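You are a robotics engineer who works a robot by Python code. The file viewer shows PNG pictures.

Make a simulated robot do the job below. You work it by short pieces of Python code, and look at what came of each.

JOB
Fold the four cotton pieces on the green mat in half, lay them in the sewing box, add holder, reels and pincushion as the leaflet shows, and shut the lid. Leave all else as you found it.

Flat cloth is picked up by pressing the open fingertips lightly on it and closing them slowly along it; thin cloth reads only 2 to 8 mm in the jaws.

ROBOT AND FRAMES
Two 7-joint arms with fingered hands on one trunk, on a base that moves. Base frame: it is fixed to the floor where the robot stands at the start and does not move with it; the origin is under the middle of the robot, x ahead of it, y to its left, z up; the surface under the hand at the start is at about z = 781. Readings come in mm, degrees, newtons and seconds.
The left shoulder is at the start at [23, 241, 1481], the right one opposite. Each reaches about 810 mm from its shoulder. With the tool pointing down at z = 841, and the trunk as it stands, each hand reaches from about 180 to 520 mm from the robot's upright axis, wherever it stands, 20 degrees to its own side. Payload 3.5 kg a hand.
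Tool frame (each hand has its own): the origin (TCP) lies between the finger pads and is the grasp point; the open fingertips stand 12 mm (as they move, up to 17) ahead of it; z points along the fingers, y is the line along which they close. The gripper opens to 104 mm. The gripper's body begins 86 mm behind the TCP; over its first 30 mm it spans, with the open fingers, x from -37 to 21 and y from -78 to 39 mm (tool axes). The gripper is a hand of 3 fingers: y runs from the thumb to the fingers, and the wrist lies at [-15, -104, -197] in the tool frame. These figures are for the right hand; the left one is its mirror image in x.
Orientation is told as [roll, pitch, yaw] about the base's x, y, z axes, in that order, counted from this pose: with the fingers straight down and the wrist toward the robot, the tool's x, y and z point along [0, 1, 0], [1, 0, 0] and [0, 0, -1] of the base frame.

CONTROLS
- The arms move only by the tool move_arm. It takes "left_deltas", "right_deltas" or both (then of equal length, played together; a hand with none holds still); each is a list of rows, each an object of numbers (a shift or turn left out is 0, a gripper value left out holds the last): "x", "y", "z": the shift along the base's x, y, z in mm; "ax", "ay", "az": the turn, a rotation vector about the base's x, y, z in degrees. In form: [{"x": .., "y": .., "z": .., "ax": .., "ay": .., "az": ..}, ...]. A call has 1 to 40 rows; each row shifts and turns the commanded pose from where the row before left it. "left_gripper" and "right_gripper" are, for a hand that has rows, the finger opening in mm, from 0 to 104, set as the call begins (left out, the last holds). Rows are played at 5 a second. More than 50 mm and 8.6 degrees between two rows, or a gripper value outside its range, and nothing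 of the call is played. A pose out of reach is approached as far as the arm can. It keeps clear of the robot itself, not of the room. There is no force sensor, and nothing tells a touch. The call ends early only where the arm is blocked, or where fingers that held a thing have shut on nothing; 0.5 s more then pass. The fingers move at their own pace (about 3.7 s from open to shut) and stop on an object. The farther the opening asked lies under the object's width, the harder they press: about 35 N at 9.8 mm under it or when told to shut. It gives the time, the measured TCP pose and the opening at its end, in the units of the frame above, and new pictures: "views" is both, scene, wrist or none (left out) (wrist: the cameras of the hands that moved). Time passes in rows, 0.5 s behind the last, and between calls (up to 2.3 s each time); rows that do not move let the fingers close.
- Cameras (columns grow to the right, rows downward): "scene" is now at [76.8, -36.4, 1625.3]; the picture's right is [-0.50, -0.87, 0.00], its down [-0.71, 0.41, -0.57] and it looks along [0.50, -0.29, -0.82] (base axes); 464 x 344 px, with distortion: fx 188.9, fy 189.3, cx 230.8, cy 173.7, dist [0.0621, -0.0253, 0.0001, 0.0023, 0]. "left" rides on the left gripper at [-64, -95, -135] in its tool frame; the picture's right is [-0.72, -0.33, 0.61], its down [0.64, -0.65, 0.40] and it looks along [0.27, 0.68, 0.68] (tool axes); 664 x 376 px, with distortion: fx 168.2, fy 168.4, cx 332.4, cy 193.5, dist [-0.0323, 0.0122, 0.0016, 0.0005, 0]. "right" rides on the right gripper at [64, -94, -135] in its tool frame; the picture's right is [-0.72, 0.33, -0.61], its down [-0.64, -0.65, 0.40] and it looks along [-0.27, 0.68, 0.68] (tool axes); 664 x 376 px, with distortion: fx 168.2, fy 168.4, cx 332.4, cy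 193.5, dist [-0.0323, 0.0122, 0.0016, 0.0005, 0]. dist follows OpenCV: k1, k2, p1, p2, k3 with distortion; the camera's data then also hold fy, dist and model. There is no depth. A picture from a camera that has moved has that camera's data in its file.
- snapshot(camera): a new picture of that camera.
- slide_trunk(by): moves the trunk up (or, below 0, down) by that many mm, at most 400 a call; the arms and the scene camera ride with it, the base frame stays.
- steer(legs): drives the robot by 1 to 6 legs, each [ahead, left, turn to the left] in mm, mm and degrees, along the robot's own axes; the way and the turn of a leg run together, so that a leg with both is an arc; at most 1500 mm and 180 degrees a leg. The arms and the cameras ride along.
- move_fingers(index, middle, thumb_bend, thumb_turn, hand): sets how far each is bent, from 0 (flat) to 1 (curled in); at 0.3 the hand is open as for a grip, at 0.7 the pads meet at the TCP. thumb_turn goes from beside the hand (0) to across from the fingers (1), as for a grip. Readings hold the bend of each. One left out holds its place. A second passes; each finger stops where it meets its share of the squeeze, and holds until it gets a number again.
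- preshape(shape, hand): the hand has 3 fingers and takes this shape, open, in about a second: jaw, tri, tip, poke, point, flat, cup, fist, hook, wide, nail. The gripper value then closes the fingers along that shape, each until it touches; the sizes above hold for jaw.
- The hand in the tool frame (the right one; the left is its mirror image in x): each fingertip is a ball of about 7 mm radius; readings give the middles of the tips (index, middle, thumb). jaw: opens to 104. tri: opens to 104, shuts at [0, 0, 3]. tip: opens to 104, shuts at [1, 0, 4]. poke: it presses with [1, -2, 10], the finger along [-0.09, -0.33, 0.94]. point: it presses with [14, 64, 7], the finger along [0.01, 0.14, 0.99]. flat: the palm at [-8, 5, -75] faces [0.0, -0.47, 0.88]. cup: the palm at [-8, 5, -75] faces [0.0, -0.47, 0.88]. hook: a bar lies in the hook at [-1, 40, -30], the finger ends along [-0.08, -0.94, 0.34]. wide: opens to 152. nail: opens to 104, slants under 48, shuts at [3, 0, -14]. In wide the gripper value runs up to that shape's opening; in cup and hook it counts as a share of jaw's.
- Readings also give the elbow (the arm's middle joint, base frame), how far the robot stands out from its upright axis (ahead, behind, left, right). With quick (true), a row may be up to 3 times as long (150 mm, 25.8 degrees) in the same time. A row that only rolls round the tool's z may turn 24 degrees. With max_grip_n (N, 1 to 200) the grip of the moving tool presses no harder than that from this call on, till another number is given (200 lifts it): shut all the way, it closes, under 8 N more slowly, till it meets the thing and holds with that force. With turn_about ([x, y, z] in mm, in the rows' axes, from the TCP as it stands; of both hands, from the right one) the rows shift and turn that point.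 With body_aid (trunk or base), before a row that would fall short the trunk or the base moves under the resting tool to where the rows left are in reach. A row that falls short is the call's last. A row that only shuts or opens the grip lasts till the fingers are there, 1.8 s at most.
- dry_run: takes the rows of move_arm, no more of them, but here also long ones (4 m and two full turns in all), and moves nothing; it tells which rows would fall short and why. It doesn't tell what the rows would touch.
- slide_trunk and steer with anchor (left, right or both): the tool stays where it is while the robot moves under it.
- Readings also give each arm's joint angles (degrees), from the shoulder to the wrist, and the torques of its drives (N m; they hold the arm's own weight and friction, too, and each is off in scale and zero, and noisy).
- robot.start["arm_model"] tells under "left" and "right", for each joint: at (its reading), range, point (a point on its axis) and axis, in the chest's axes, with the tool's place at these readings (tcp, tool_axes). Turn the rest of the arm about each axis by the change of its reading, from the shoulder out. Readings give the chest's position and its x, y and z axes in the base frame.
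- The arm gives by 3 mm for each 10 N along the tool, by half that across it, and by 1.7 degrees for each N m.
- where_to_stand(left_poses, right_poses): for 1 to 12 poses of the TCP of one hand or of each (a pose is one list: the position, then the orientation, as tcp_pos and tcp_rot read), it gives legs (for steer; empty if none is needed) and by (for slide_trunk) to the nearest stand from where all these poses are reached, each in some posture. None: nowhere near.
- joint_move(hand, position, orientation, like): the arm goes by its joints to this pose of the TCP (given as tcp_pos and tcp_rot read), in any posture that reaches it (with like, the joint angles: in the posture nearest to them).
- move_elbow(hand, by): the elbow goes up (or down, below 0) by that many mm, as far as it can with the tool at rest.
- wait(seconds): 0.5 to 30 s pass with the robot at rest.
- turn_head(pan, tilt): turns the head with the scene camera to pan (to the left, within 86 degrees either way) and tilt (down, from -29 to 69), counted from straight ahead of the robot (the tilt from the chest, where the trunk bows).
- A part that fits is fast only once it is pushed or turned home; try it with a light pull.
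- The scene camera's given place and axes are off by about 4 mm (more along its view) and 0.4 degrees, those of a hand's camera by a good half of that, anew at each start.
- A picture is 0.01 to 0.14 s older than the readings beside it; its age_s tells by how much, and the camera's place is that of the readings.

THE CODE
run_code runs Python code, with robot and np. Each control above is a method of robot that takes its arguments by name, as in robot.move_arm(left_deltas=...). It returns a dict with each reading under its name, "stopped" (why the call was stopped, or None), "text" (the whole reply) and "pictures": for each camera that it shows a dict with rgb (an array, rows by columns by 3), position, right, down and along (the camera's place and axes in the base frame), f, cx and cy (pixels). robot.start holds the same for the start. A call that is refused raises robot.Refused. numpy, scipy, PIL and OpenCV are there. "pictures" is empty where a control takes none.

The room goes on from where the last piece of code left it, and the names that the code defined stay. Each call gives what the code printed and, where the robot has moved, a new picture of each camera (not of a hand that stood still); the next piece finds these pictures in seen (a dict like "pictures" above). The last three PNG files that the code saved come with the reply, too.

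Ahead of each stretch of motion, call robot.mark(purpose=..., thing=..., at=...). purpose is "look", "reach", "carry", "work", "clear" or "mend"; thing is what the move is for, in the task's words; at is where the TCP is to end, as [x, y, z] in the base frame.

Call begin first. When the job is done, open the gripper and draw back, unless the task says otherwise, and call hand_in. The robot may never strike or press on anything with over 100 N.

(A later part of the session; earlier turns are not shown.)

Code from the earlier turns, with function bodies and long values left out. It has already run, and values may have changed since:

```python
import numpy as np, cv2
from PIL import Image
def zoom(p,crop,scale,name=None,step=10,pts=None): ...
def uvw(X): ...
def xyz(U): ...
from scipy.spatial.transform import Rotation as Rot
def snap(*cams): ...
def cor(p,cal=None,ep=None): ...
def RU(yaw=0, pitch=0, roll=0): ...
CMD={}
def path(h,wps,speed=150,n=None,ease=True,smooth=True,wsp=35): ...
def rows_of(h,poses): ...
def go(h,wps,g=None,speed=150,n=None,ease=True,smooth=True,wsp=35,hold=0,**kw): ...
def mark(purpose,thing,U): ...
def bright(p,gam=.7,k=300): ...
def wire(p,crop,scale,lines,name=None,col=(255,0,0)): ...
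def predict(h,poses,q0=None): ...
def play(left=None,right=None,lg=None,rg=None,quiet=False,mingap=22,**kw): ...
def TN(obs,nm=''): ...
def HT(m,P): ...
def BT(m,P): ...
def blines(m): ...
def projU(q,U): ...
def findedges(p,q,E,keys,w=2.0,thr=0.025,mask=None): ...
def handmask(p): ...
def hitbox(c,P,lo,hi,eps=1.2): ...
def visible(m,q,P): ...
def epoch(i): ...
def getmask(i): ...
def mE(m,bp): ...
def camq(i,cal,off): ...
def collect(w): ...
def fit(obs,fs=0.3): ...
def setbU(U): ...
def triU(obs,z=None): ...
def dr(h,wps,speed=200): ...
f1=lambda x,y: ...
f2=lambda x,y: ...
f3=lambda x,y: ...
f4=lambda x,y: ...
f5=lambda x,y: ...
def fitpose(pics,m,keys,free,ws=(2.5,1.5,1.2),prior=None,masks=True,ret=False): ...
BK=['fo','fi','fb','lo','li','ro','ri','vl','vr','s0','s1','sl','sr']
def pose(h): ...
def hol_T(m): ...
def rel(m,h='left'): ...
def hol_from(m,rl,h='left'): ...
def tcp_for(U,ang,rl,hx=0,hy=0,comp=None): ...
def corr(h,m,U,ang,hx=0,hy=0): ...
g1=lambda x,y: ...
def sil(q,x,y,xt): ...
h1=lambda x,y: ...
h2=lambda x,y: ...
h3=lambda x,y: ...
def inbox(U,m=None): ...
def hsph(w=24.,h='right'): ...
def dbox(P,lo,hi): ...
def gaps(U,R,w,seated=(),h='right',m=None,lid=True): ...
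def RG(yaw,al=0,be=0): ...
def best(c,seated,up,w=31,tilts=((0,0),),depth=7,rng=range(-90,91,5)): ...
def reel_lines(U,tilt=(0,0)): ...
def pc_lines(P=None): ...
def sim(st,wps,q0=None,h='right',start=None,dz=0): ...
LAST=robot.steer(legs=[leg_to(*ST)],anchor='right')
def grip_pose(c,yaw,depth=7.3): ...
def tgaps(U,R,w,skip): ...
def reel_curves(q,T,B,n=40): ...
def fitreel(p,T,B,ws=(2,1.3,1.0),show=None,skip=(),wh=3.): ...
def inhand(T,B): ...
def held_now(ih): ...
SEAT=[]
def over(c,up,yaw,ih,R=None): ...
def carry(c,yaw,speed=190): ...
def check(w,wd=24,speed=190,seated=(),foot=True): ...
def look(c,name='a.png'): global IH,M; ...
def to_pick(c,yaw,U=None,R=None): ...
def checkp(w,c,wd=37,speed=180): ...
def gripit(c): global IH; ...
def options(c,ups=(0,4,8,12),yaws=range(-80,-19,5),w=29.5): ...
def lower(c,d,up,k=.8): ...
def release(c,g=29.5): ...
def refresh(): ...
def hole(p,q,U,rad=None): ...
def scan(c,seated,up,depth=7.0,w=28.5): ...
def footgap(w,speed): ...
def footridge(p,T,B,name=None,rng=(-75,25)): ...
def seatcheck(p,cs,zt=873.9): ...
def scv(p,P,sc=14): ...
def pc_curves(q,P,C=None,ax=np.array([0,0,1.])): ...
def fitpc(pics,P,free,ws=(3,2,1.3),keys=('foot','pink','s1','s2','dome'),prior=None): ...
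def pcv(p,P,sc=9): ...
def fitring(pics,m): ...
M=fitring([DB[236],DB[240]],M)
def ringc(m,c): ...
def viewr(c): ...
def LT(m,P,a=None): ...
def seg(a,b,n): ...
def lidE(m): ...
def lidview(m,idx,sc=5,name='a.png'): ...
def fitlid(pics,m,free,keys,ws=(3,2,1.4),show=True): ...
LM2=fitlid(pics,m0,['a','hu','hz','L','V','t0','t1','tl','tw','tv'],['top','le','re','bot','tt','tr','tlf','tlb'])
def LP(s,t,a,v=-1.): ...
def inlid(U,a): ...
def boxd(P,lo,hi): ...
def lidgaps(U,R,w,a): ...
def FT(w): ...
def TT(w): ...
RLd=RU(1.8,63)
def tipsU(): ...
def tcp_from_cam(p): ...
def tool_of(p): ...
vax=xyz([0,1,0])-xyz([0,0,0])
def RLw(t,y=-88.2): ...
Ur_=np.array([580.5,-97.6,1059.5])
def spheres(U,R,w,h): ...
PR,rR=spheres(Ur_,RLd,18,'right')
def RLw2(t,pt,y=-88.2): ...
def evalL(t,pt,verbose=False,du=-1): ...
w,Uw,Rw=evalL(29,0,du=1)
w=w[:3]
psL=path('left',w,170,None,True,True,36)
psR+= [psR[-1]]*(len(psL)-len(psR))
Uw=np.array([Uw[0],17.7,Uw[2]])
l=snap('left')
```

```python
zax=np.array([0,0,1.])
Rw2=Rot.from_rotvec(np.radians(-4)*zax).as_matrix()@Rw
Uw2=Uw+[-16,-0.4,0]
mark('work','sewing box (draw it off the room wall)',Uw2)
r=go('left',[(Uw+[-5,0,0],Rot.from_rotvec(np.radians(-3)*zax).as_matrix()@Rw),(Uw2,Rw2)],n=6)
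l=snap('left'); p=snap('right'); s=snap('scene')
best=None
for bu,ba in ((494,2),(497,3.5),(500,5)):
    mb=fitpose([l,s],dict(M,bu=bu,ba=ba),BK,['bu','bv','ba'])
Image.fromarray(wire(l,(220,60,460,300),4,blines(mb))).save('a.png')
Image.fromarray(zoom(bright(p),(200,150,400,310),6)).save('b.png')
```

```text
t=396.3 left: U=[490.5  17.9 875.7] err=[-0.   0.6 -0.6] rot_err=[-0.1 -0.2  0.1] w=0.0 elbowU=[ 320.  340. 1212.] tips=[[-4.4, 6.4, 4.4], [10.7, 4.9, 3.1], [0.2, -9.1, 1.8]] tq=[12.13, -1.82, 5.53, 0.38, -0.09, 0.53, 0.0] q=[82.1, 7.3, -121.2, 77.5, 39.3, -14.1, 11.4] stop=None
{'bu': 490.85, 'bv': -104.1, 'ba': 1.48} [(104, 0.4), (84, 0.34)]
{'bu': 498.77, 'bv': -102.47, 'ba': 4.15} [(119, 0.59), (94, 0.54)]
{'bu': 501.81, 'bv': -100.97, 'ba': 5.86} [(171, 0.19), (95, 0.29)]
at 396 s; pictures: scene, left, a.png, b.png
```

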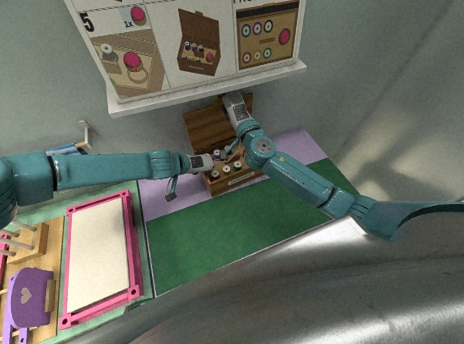

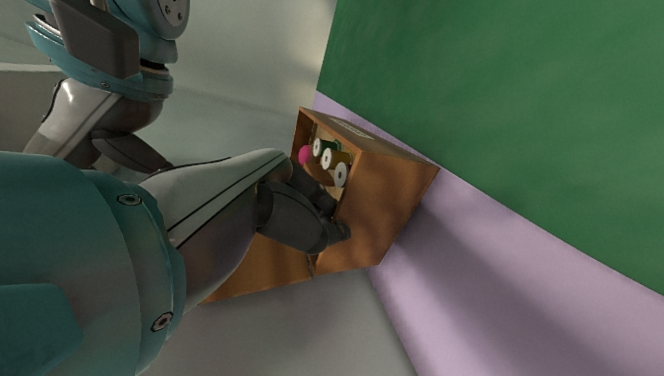

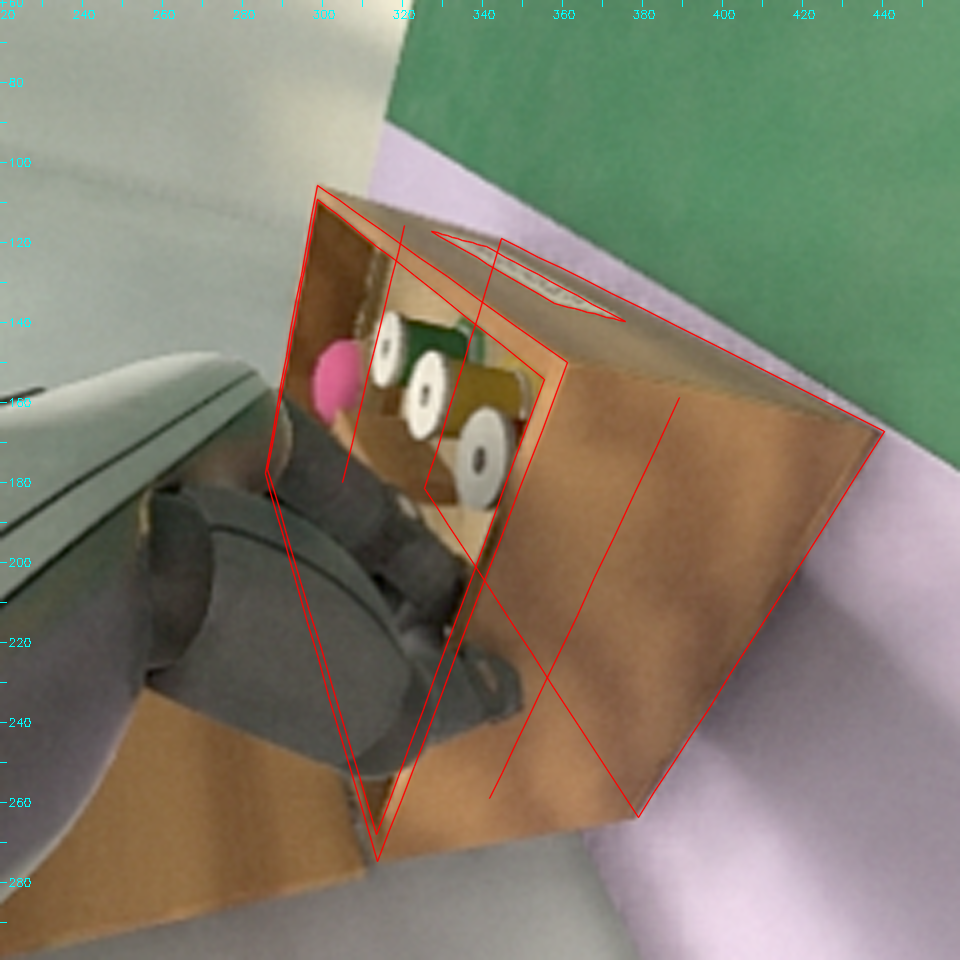

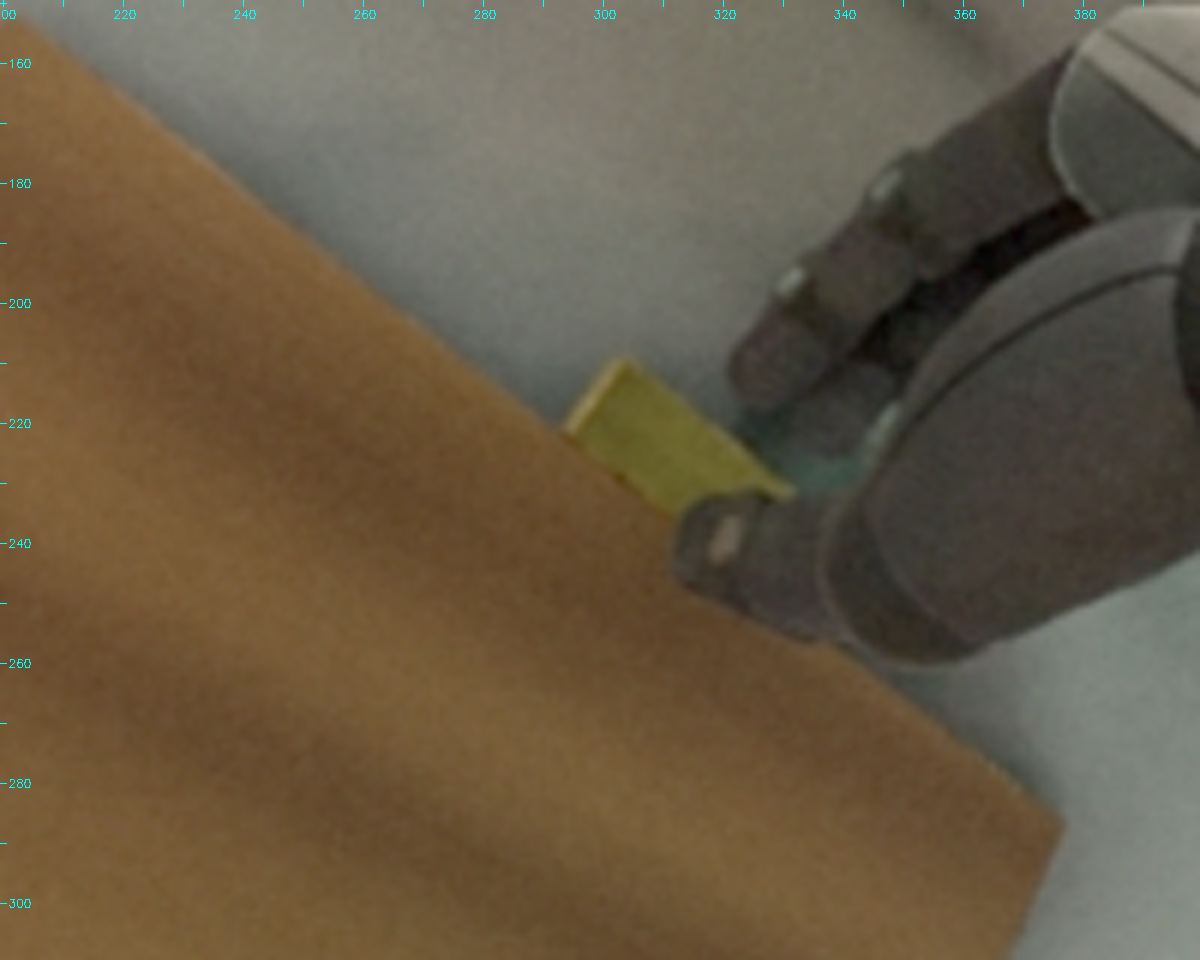

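```python
Mold=dict(M)
rel_h=(np.array([M['hu'],M['hv'],0])-[509.0,-102.2,0])
M.update(bu=mb['bu'],bv=mb['bv'],ba=mb['ba']); M.update(hu=M['bu']+rel_h[0],hv=M['bv']+rel_h[1],ha=M['ba']+0.55)
LM3=dict(LM2,t0=.3,t1=4.8,tv=-.8,tw=22)
fitlid([l,p,s],LM3,['a'],['top','le','re','leb','bot'])
fitlid([l],LM3,['a'],['le','leb'])
print('tab front top corners',LT(LM3,[[173.5,-.8+k*22,.3] for k in (1,0,-1)]).round(1))
Image.fromarray(np.hstack([wire(p,(275,190,355,260),8,list(lidE(LM3).values())),wire(l,(190,220,330,332),5,list(lidE(LM3).values()))])).save('a.png')
hv=HT(M,[0,0,0])
Ul=uvw(CMD['left'][0]); Rl=CMD['left'][1]
wl=[(Ul+[-3,2,28],Rl),([470,75,920],RLw(24,-80)),([405,225,935],RLw(5,-30))]
psL=path('left',wl,170,None,True,True,36); o=predict('left',psL); 
for k,((P,R_),z) in enumerate(zip(psL,o)):
    U=uvw(P); wd=min(60,22+28*.2*(k+1)); g=gaps(U,R_,wd,SEAT,h='left'); n=min(g,key=g.get)
    PL,rL=spheres(U,R_,wd,'left'); D_=np.linalg.norm(PL[:,None]-PR[None],axis=2)-rL[:,None]-rR[None]
    wr=U+uvw(R_@np.array([15,-104,-197.])); fa=np.linspace(wr,z[1],15); fg=(boxd(fa,[467,-285,1167],[620,174,1500])-48).min()
    print(U.round(),n,round(g[n]),'hands',round(D_.min()),'forearm-shelf',round(fg),z[1].round())
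```

```text
{'a': 95.6} [(19, 0.43), (28, 0.47), (84, 0.3)]
{'a': 98.8} [(7, 0.51)]
tab front top corners [[ 595.9  -70.  1060. ]
 [ 598.2  -91.9 1060. ]
 [ 600.4 -113.8 1060. ]]
[490.  17. 884.] left 11 hands 30 forearm-shelf 53 [ 322.  340. 1220.]
[488.  19. 903.] left 16 hands 18 forearm-shelf 44 [ 324.  347. 1235.]
[481.  39. 914.] left 17 hands 26 forearm-shelf 48 [ 319.  376. 1231.]
[470.  74. 920.] left 33 hands 54 forearm-shelf 57 [ 306.  416. 1224.]
[461.  99. 923.] left 52 hands 76 forearm-shelf 68 [ 293.  443. 1216.]
[452. 122. 926.] left 72 hands 98 forearm-shelf 82 [ 279.  466. 1209.]
[444. 145. 929.] shelf 83 hands 119 forearm-shelf 96 [ 265.  485. 1205.]
[435. 166. 931.] shelf 92 hands 140 forearm-shelf 111 [ 251.  502. 1201.]
[427. 185. 933.] shelf 102 hands 160 forearm-shelf 125 [ 237.  517. 1199.]
[418. 202. 934.] shelf 109 hands 178 forearm-shelf 138 [ 225.  528. 1198.]
[411. 216. 935.] shelf 114 hands 195 forearm-shelf 148 [ 214.  537. 1197.]
[406. 223. 935.] shelf 117 hands 204 forearm-shelf 154 [ 209.  541. 1196.]
[405. 225. 935.] shelf 119 hands 207 forearm-shelf 155 [ 207.  542. 1196.]
at 396 s; pictures: a.png
```

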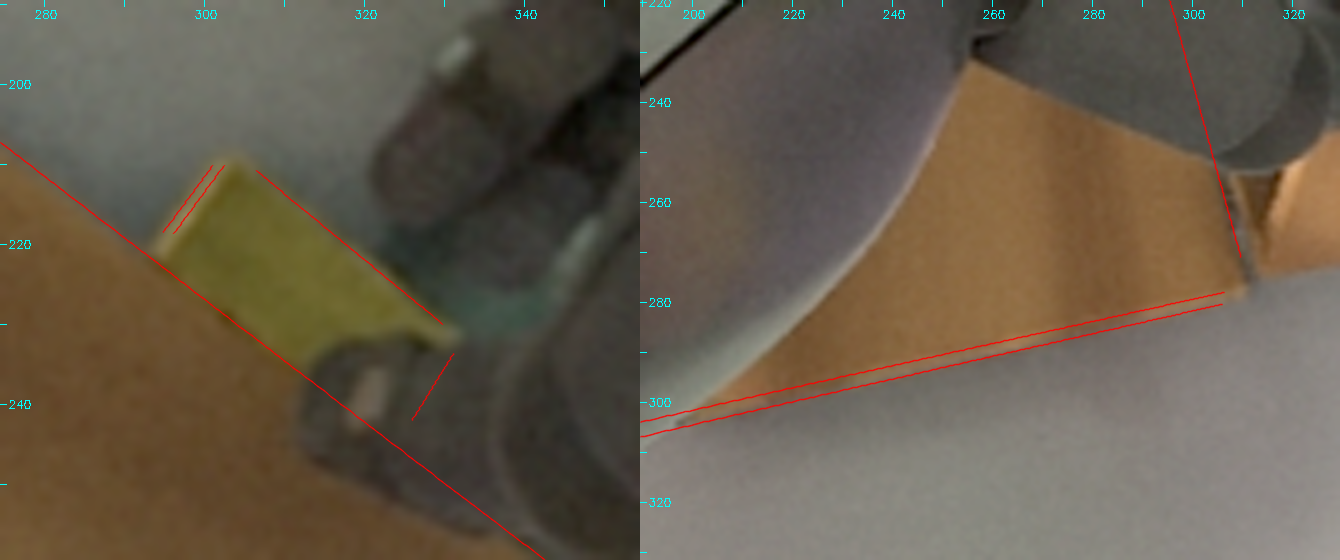

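```python
FM=np.array([-2.4,16.45,4.5]); TM=np.array([0.2,-16.8,2.9])   # measured finger and thumb centres in the tool frame
RLd0=RU(0,63)
U1=np.array([595.3,-84.8,1070.5])-uvw(RLd0@FM)
print(U1,[ (U1+uvw(RLd0@np.array(x))).round(1) for x in LAST['right_fingertips']])
mark('clear','sewing box',[405,225,935])
Rl2=Rot.from_rotvec(np.radians(3)*zax).as_matrix()@Rl
r=play(left=[CMD['left']]*3,lg=22)
psR=path('right',[(U1,RLd0)],n=5); psR=[CMD['right']]*(len(psL)-5)+psR
r=play(left=psL,right=psR,lg=60)
print(tipsU().round(1))
p=snap('right'); s=snap('scene'); l=snap('left')
mb=fitpose([l,s],M,BK,['bu','bv','ba'])
Image.fromarray(np.hstack([wire(p,(280,185,360,265),9,list(lidE(LM3).values())),zoom(bright(p),(280,185,360,265),9)])).save('a.png')
Image.fromarray(zoom(s,(175,80,295,200),7)).save('b.png')
```

```text
[ 583.82232692  -82.4        1057.88589993] [array([ 594.8,  -76.6, 1070.5]), array([ 595.8,  -93. , 1070.5]), array([ 578.8,  -82.2, 1041.6])]
t=397.9 left: U=[490.6  17.3 875.9] err=[ 0.1  0.  -0.4] rot_err=[-0.  -0.2  0. ] w=21.1 elbowU=[ 320.  339. 1213.] tips=[[-6.4, 19.0, 4.3], [10.6, 17.1, 4.5], [0.2, -19.1, 3.0]] tq=[12.21, -0.84, 5.52, 0.02, -0.08, 0.42, 0.05] q=[82.2, 7.2, -121.4, 77.4, 39.4, -14.0, 11.3] stop=None
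t=401.0 left: U=[404.5 225.2 935.2] err=[-0.5  0.2  0.2] rot_err=[-0.1 -0.   0.3] w=60.5 elbowU=[ 207.  542. 1196.] tips=[[-5.8, 36.4, 4.2], [10.8, 37.5, 4.4], [1.0, -37.7, 2.8]] tq=[8.5, 1.55, 6.03, 2.25, -0.51, 0.26, 0.07] q=[68.4, 52.1, -96.1, 124.1, 24.3, -53.4, 59.9] stop=None
t=401.0 right: U=[ 583.5  -81.6 1057.7] err=[-0.3  0.8 -0.2] rot_err=[ 0.1 -0.1 -0. ] w=17.2 elbowU=[ 132. -253. 1014.] tips=[[5.8, 16.2, 4.1], [-10.6, 16.7, 4.9], [0.2, -16.8, 2.9]] tq=[8.45, 0.48, 2.98, 4.75, -0.56, 0.2, 0.11] q=[16.6, 20.5, -31.3, 104.4, -63.9, -36.2, 80.8] stop=None
[[ 594.5  -75.9 1070.3]
 [ 595.4  -92.3 1070.4]
 [ 578.5  -81.4 1041.4]]
{'bu': 502.32, 'bv': -100.76, 'ba': 5.68} [(156, 0.11), (108, 0.21)]
at 401 s; pictures: scene, right, left, a.png, b.png
```

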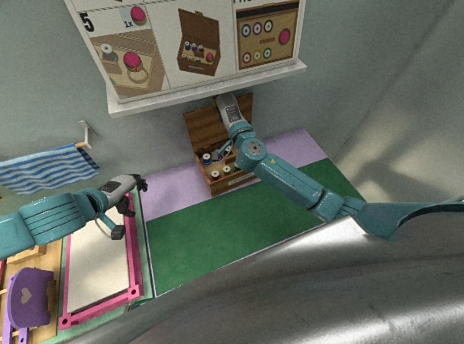

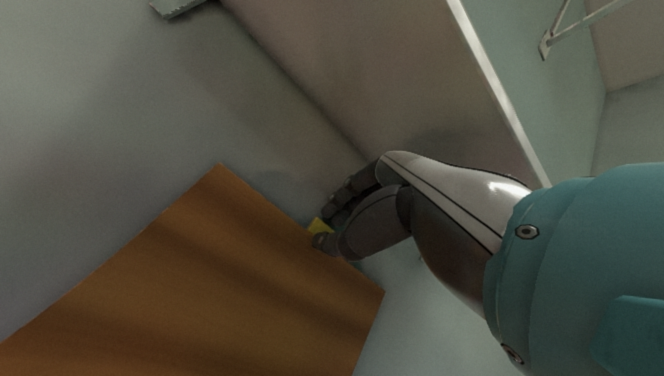

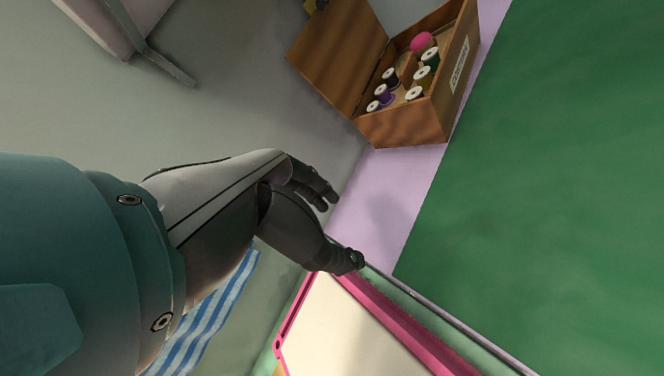

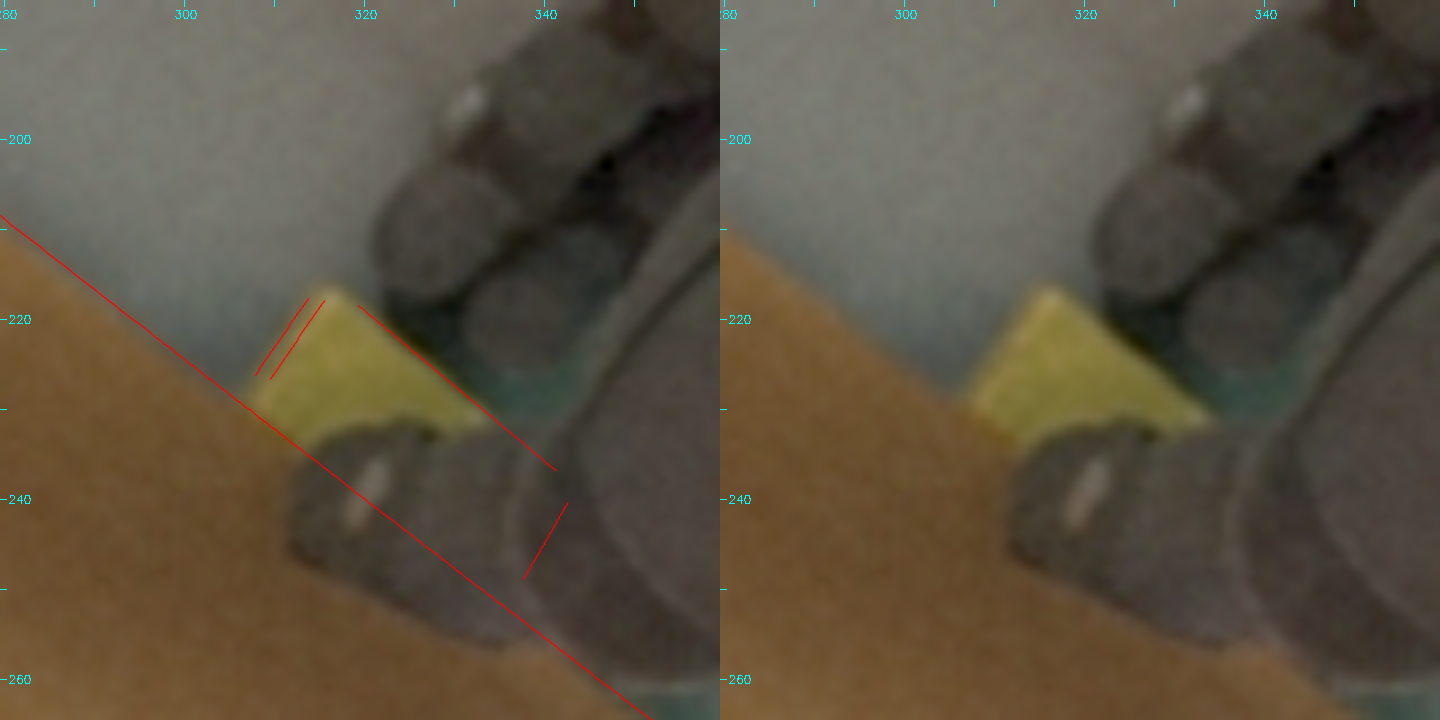

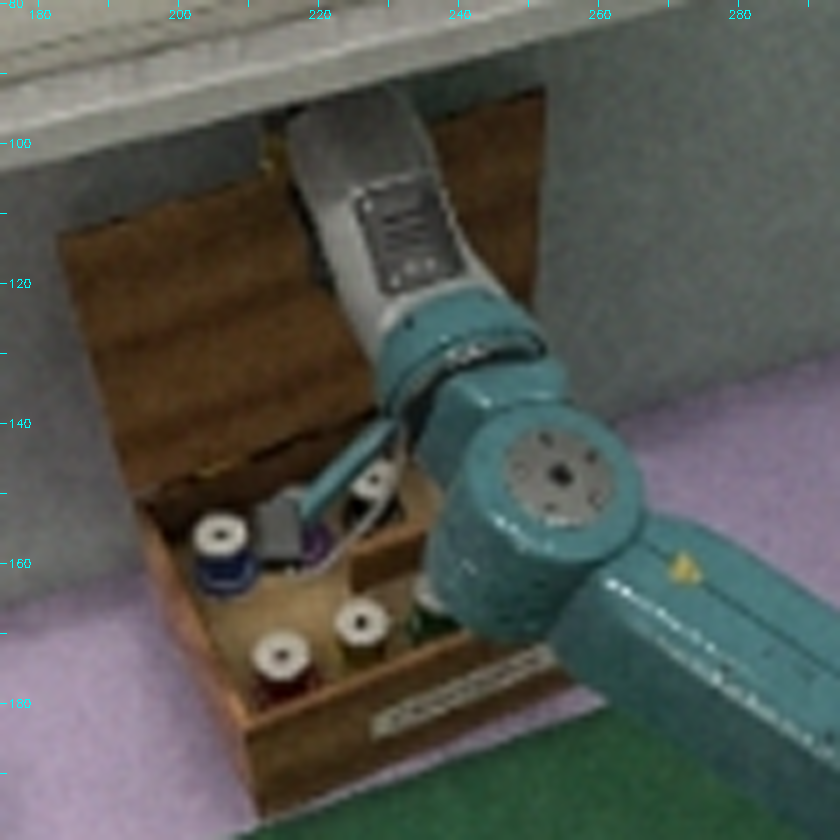

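```python
M.update(bu=502.1,bv=-100.9,ba=5.75)
Fc=np.array([595.9,-85.6,1063.7]); s0,v0_,t0_=inlid(Fc,95.2)[0]; print(s0,v0_,t0_)
def handat(a,s_,t_,v_,yaw,ph,ref=FM):
    R=RU(yaw,ph); return LP(s_,t_,a,v_)-uvw(R@ref),R
wp=[handat(95.2,s0,t0_,v0_,0,63)]
arc=[handat(a,s0,t0_+7*np.radians(95.2-a),v0_,(95.2-a)/12*2,63) for a in (94.3,92.5,90.2,87.8,85.5,83.8,83)]
for (U,R),a in zip(wp+arc,(95.2,94.3,92.5,90.2,87.8,85.5,83.8,83)): print(U.round(1),{k:round(float(v),1) for k,v in lidgaps(U,R,18,a).items()})
mark('work','lid of the sewing box',arc[-1][0])
r=go('right',wp,n=2)
print(tipsU().round(1))
p=snap('right')
Image.fromarray(zoom(bright(p),(280,185,360,265),9)).save('a.png')
```

```text
179.65540016238307 5.825378150026208 -2.0300630388335392
[ 584.4  -83.2 1051.1] {'fing': -3.1, 'thumb': 8.8, 'rest': 61.1, 'wall': 10.5, 'shelf': 29.6, 'box': 121.1, 'table': 215.9}
[ 581.7  -83.5 1051.3] {'fing': -3.2, 'thumb': 9.2, 'rest': 61.4, 'wall': 13.2, 'shelf': 29.4, 'box': 121.3, 'table': 216.1}
[ 576.3  -84.1 1051.5] {'fing': -3.3, 'thumb': 9.9, 'rest': 61.9, 'wall': 18.5, 'shelf': 29.1, 'box': 121.6, 'table': 216.3}
[ 569.4  -84.9 1051.6] {'fing': -3.4, 'thumb': 10.9, 'rest': 62.4, 'wall': 25.3, 'shelf': 29.0, 'box': 122.0, 'table': 216.4}
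[ 562.2  -85.7 1051.5] {'fing': -3.5, 'thumb': 11.8, 'rest': 62.7, 'wall': 32.5, 'shelf': 29.2, 'box': 122.6, 'table': 216.2}
[ 555.3  -86.5 1051. ] {'fing': -3.6, 'thumb': 12.7, 'rest': 62.7, 'wall': 39.3, 'shelf': 29.7, 'box': 123.3, 'table': 215.8}
[ 550.2  -87.  1050.5] {'fing': -3.6, 'thumb': 13.4, 'rest': 62.7, 'wall': 44.3, 'shelf': 30.2, 'box': 123.9, 'table': 215.3}
[ 547.8  -87.3 1050.2] {'fing': -3.6, 'thumb': 13.7, 'rest': 62.7, 'wall': 46.7, 'shelf': 30.5, 'box': 124.2, 'table': 215.0}
t=401.7 right: U=[ 583.4  -82.9 1052.1] err=[-1.   0.3  1. ] rot_err=[ 0.1 -0.2  0.1] w=17.3 elbowU=[ 130. -252. 1013.] tips=[[6.0, 16.9, 4.5], [-10.6, 16.7, 4.9], [0.2, -16.8, 2.9]] tq=[6.89, 0.6, 2.85, 4.62, -0.33, 0.0, 0.08] q=[16.1, 20.3, -31.0, 103.5, -65.8, -35.4, 82.6] stop=None
[[ 595.1  -76.9 1065.2]
 [ 595.4  -93.5 1064.8]
 [ 578.5  -82.7 1035.8]]
at 402 s; pictures: scene, right, a.png
```

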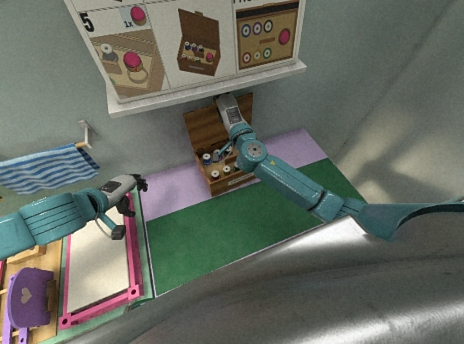

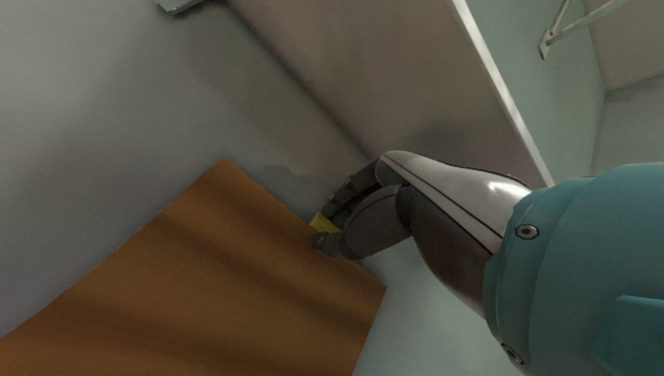

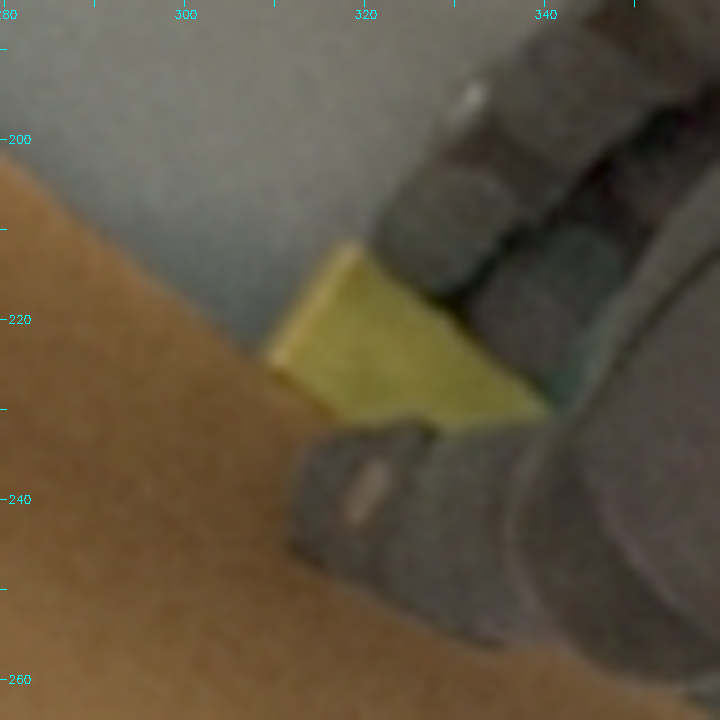

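```python
arc=[handat(a,s0-.5,t0_+7*np.radians(95.2-a),v0_,(95.2-a)/12*2,63) for a in (94.3,92.5,90.2,87.8,85.5,83.8,83)]
r=play(right=[(xyz(U),R) for U,R in arc])
print(tipsU().round(1))
p=snap('right'); s=snap('scene'); l=snap('left')
mb=fitpose([l,s],M,BK,['bu','bv','ba'])
m=fitlid([l,s,p],dict(LM3,a=83.5),['a'],['top','le','re','leb'])
Image.fromarray(zoom(bright(p),(280,185,360,265),9)).save('a.png')
Image.fromarray(wire(l,(260,0,500,170),5,list(lidE(m).values()))).save('b.png')
```

```text
t=403.3 right: U=[ 547.4  -87.2 1050.2] err=[-0.5  0.1  0.5] rot_err=[ 0.1  0.  -0.1] w=18.5 elbowU=[ 101. -274. 1013.] tips=[[6.2, 15.5, 2.2], [-10.6, 16.7, 4.9], [0.2, -16.8, 2.9]] tq=[6.54, 1.81, 3.3, 5.02, -0.52, 0.02, 0.05] q=[10.3, 24.6, -31.2, 111.0, -65.5, -36.1, 83.2] stop=None
[[ 556.1  -80.7 1063. ]
 [ 559.7  -97.4 1062.8]
 [ 542.3  -87.2 1033.9]]
{'bu': 502.29, 'bv': -101.08, 'ba': 5.59} [(153, 0.12), (108, 0.3)]
{'a': 88.3} [(38, 0.48), (89, 0.42), (19, 0.84)]
at 403 s; pictures: scene, right, a.png, b.png
```

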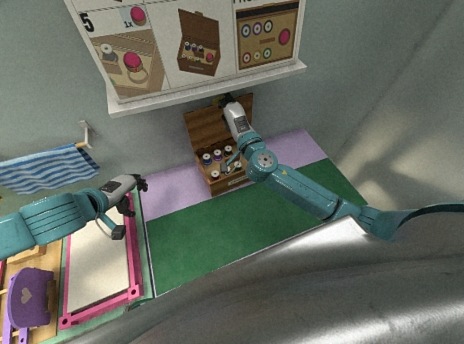

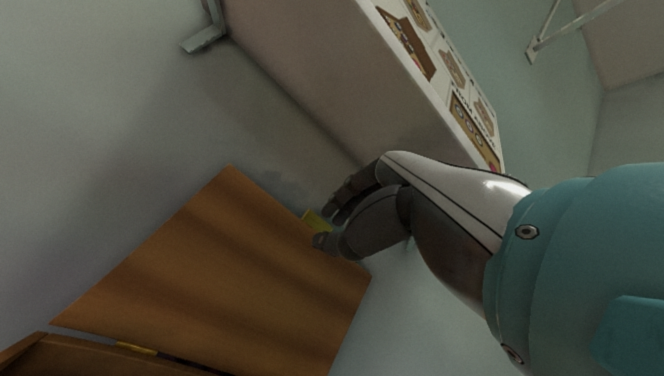

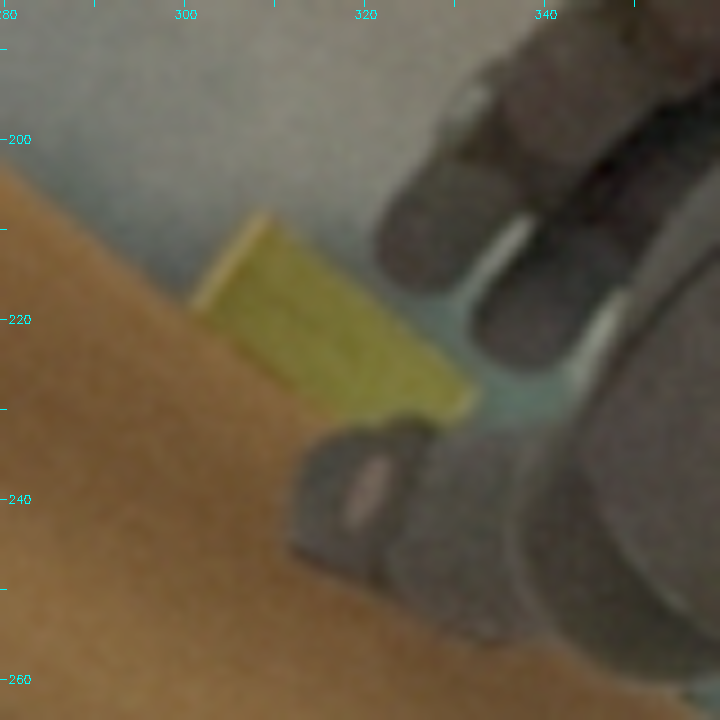

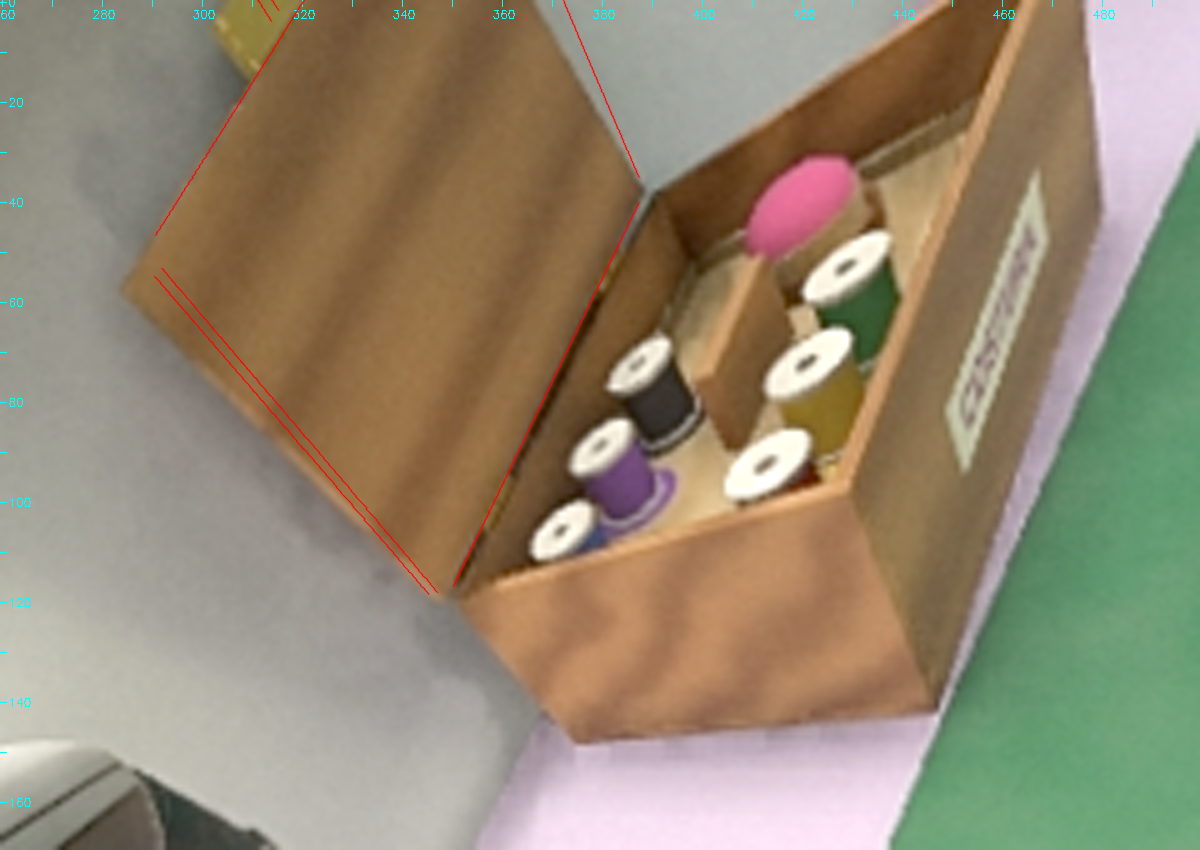

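```python
m=fitlid([l,s,p],dict(LM3,a=95),['a'],['top','le','re','leb'])
M.update(bu=502.2,bv=-101.0,ba=5.68)
for v_ in (123.3,112,95): print(v_,LP(158.6,0,95.2,v_).round(1),LP(158.6,5.5,95.2,v_).round(1))
WL=30; RH=RU(0,56)
Fh=np.array([592.3,13.5,1054.5])
Uh=Fh-uvw(RH@FT(WL))
w=[([562,-25,1046],RU(1,59)),(Uh,RH)]
ps=path('right',w,110)
for k,(P,R) in enumerate(ps):
    print(uvw(P).round(),{k_:round(float(v),1) for k_,v in lidgaps(uvw(P),R,min(WL,18+6*k),95.2).items()})
print(dr('right',w,110))
PL,rL=spheres(uvw(CMD['left'][0]),CMD['left'][1],60,'left'); P2_,r2=spheres(Uh,RH,WL,'right'); print('hands',(np.linalg.norm(PL[:,None]-P2_[None],axis=2)-rL[:,None]-r2[None]).min())
Image.fromarray(wire(l,(260,0,500,170),5,list(lidE(m).values()))).save('b.png')
```

```text
{'a': 95.1} [(79, 0.2), (75, 0.5), (46, 0.28)]
123.3 [ 584.5   31.1 1042.5] [ 590.    31.6 1042. ]
112 [ 585.6   19.8 1042.5] [ 591.1   20.4 1042. ]
95 [ 587.3    2.9 1042.5] [ 592.8    3.5 1042. ]
[ 549.  -80. 1050.] {'fing': 29.9, 'thumb': 43.7, 'rest': 96.1, 'wall': 45.4, 'shelf': 30.4, 'box': 124.4, 'table': 216.1}
[ 552.  -62. 1049.] {'fing': 24.4, 'thumb': 40.0, 'rest': 91.4, 'wall': 40.3, 'shelf': 29.4, 'box': 125.9, 'table': 219.9}
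[ 557.  -44. 1048.] {'fing': 22.7, 'thumb': 35.4, 'rest': 85.7, 'wall': 34.3, 'shelf': 29.0, 'box': 127.1, 'table': 223.2}
[ 562.  -25. 1046.] {'fing': 16.7, 'thumb': 28.8, 'rest': 78.6, 'wall': 28.8, 'shelf': 28.9, 'box': 129.8, 'table': 226.3}
[ 568.   -7. 1044.] {'fing': 10.8, 'thumb': 21.5, 'rest': 70.8, 'wall': 22.7, 'shelf': 29.6, 'box': 130.6, 'table': 228.9}
[ 574.   10. 1040.] {'fing': 6.6, 'thumb': 13.9, 'rest': 62.7, 'wall': 16.3, 'shelf': 31.3, 'box': 127.4, 'table': 227.9}
[ 576.   16. 1039.] {'fing': 5.4, 'thumb': 10.8, 'rest': 59.4, 'wall': 13.7, 'shelf': 32.1, 'box': 126.1, 'table': 226.6}
(['every row is in reach'], ('post', 111, 190), array([ 152., -184., 1008.]), array([ 21.,   8., -40.,  99., -60., -46.,  69.]))
hands 89.27435211227085
at 403 s; pictures: scene, b.png
```

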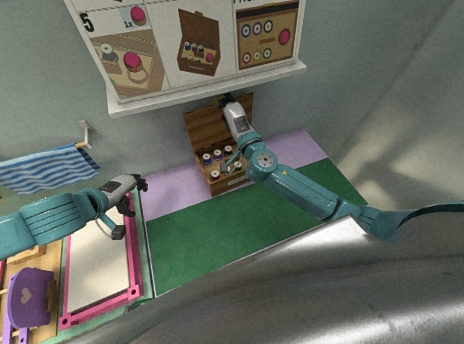

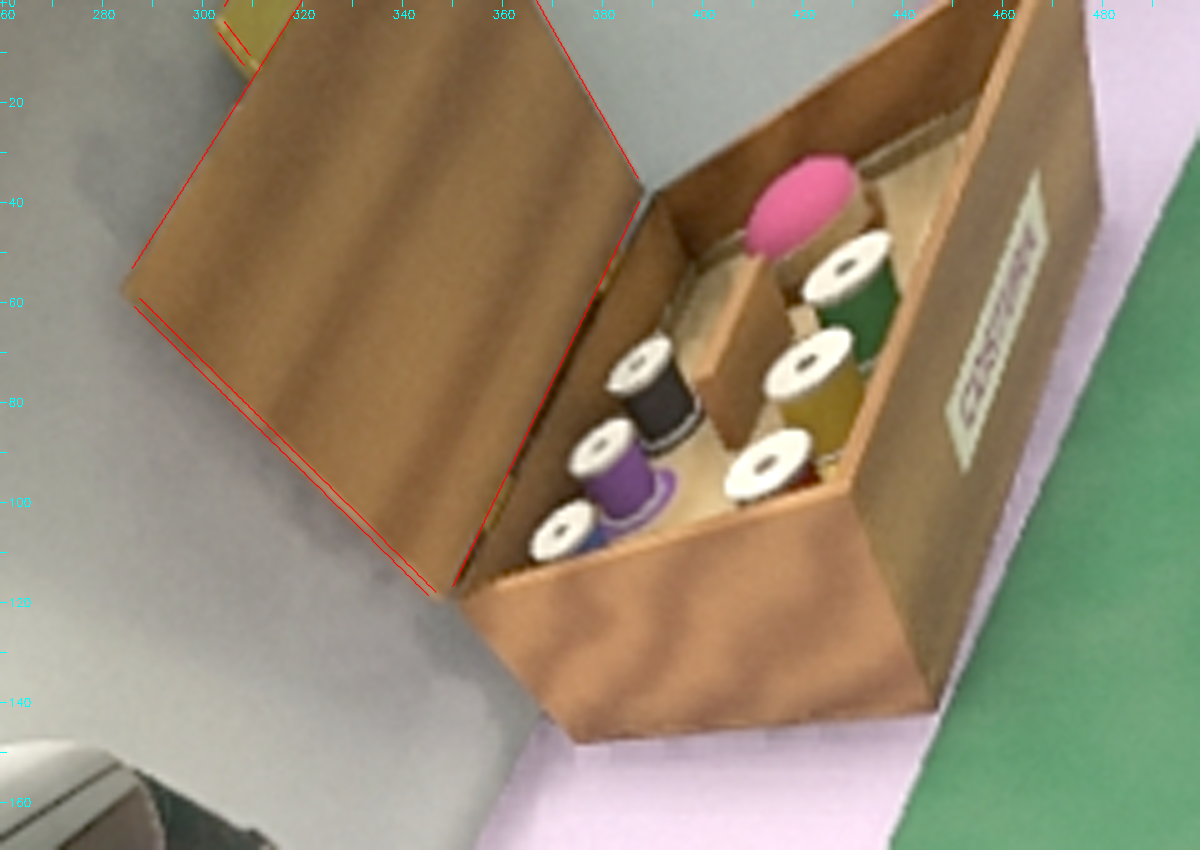

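```python
mark('mend','lid of the sewing box (left top corner)',Uh)
r=play(right=ps,rg=WL)
T=tipsU(); print(T.round(1)); print(inlid(T,95.2).round(1))
p=snap('right'); l=snap('left'); s=snap('scene')
Image.fromarray(np.hstack([wire(p,(280,185,360,265),9,list(lidE(LM3).values())),zoom(bright(p),(280,185,360,265),9)])).save('a.png')
im=wire(l,(250,0,350,90),10,list(lidE(LM3).values())); q=cor(l)
for t in T:
    x=projU(q,t[None])[0]; d=np.linalg.norm(xyz(t)-q['position']); cv2.circle(im,(int((x[0]-250+.5)*10),int((x[1]+.5)*10)),int(7*168/d*10*1.4),(0,255,0),1)
Image.fromarray(im).save('b.png')
```

```text
t=405.3 right: U=[ 576.1   17.3 1038.6] err=[-0.3  1.1 -0.1] rot_err=[0.2 0.2 0. ] w=29.6 elbowU=[ 161. -194. 1012.] tips=[[5.6, 21.6, 4.0], [-10.8, 22.3, 4.4], [-0.2, -22.6, 3.3]] tq=[8.45, -1.59, 2.9, 5.27, -0.57, 0.36, 0.07] q=[23.0, 10.0, -42.8, 99.3, -58.5, -48.5, 71.1] stop=None
[[ 591.5   22.9 1054.2]
 [ 592.3    6.5 1054.5]
 [ 566.1   17.2 1018.1]]
[[170.8 114.4   5.1]
 [171.   98.1   4.2]
 [132.4 111.3 -17.4]]
at 405 s; pictures: scene, right, a.png, b.png
```

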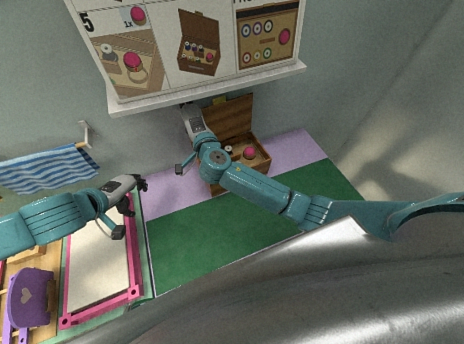

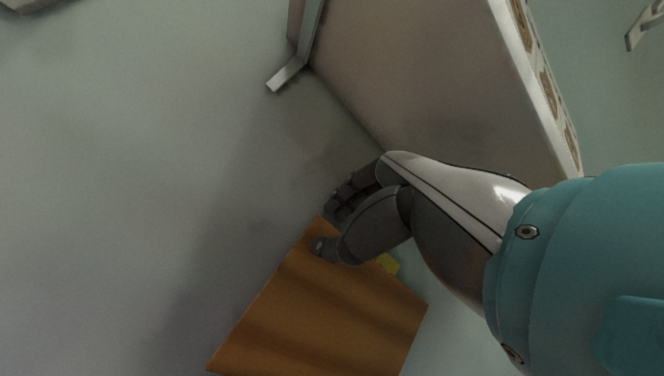

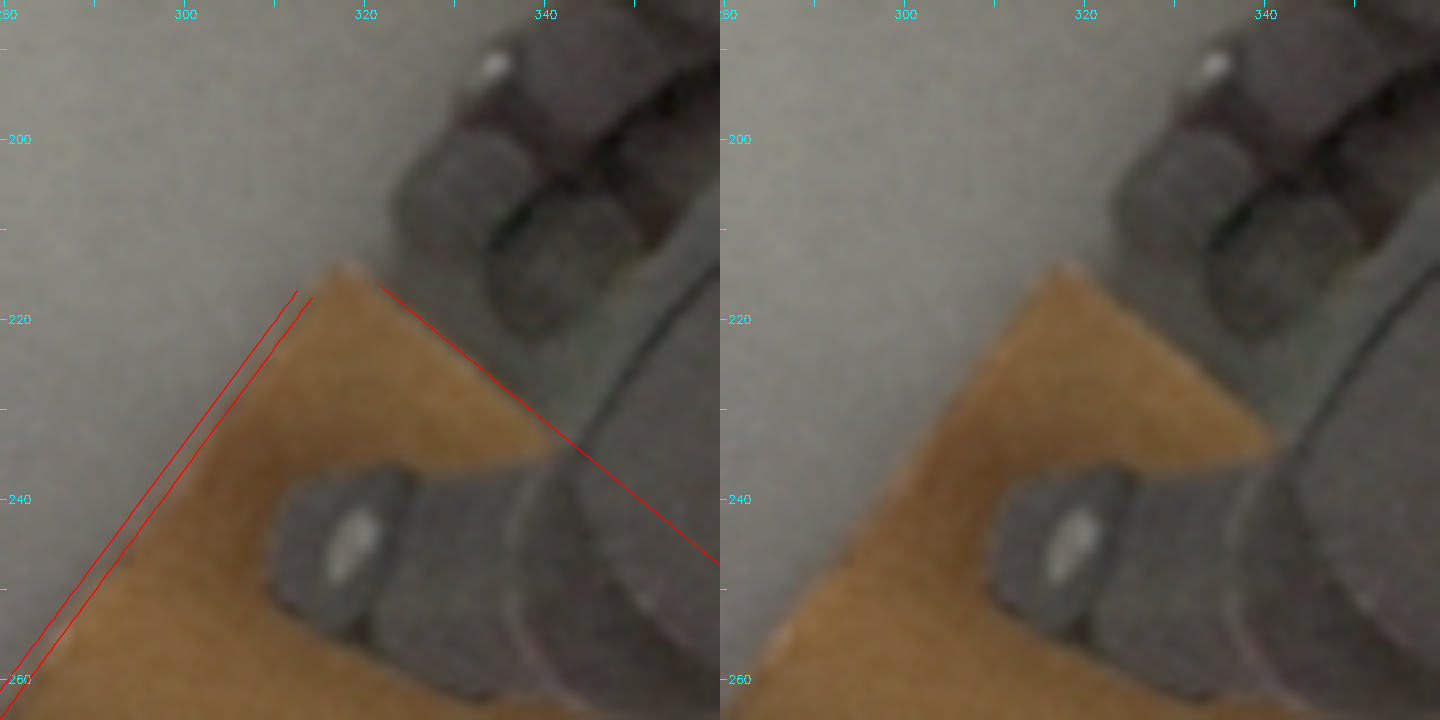

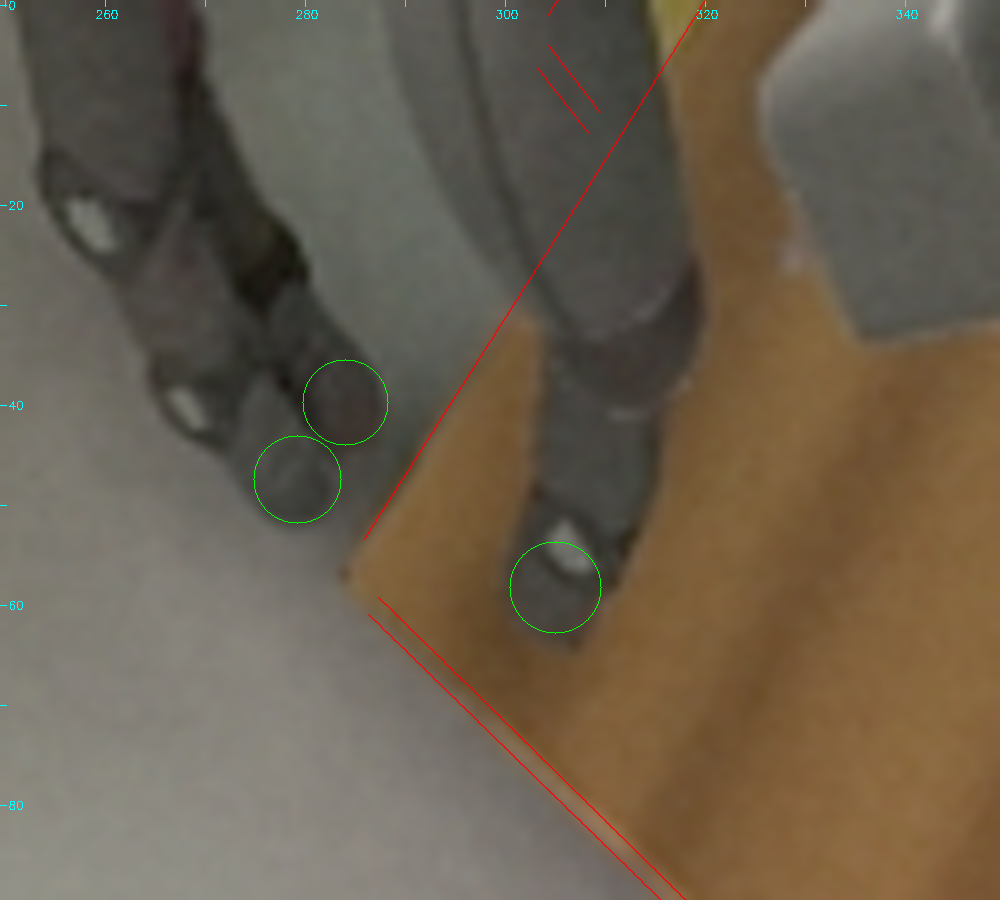

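```python
TN([(cor(p),318,213.5),(cor(l),284,57)],'corner')
FM=np.array([-2.6,21.95,4.2]); TM=np.array([-.2,-22.6,3.3])
def handat(a,s_,t_,v_,yaw,ph,ref=None):
    ref=FM if ref is None else ref
    R=RU(yaw,ph); return LP(s_,t_,a,v_)-uvw(R@ref),R
Fc=np.array([594.3,13.3,1045.0]); s0,v0_,t0_=inlid(Fc,95.2)[0]; print(s0,v0_,t0_)
pre=[(np.array([594.0,13.5,1052.5])-uvw(RH@FM),RH),(np.array([594.3,13.3,1048])-uvw(RH@FM),RH),(Fc-uvw(RH@FM),RH),(Fc-uvw(RH@FM),RH)]
arc=[handat(a,s0-.3*k/5,t0_+7*np.radians(95.2-a),v0_,0,56) for k,a in enumerate((94.5,93,91,89,87.3,86.5))]
mark('work','lid of the sewing box',arc[-1][0])
r=play(right=[(xyz(U),R) for U,R in pre+arc])
T=tipsU(); print(T.round(1))
p=snap('right'); s=snap('scene'); l=snap('left')
mb=fitpose([l,s],M,BK,['bu','bv','ba'])
for a0 in (86.5,91,95): m=fitlid([l,s,p],dict(LM3,a=a0),['a'],['top','le','re','leb'])
Image.fromarray(zoom(bright(p),(280,185,360,265),9)).save('a.png')
Image.fromarray(wire(l,(250,0,490,170),5,list(lidE(dict(LM3,a=86.5)).values()))).save('b.png')
```

```text
corner [ 590.2   29.1 1042.2] [array([-0.3,  0.2]), array([-0.1, -0.2])]
161.7664338604228 104.62344901101939 7.73085903334475
t=407.6 right: U=[ 554.5   14.1 1031.9] err=[-0.7  0.5  1.4] rot_err=[ 0.1 -0.   0.1] w=28.9 elbowU=[ 149. -207. 1009.] tips=[[5.6, 21.6, 4.0], [-10.8, 22.3, 4.4], [-0.2, -22.6, 3.3]] tq=[5.86, -1.49, 2.14, 3.53, 0.01, -0.07, 0.03] q=[20.7, 12.6, -45.3, 102.8, -60.2, -51.0, 73.2] stop=None
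[[ 569.9   19.7 1047.6]
 [ 570.7    3.3 1047.9]
 [ 544.6   13.9 1011.3]]
{'bu': 502.16, 'bv': -100.79, 'ba': 5.58} [(152, 0.18), (104, 0.38)]
{'a': 86.8} [(55, 0.29), (63, 0.4), (82, 0.7)]
{'a': 86.8} [(55, 0.29), (63, 0.49), (82, 0.66)]
{'a': 86.9} [(55, 0.28), (62, 0.44), (81, 0.68)]
at 408 s; pictures: scene, right, a.png, b.png
```

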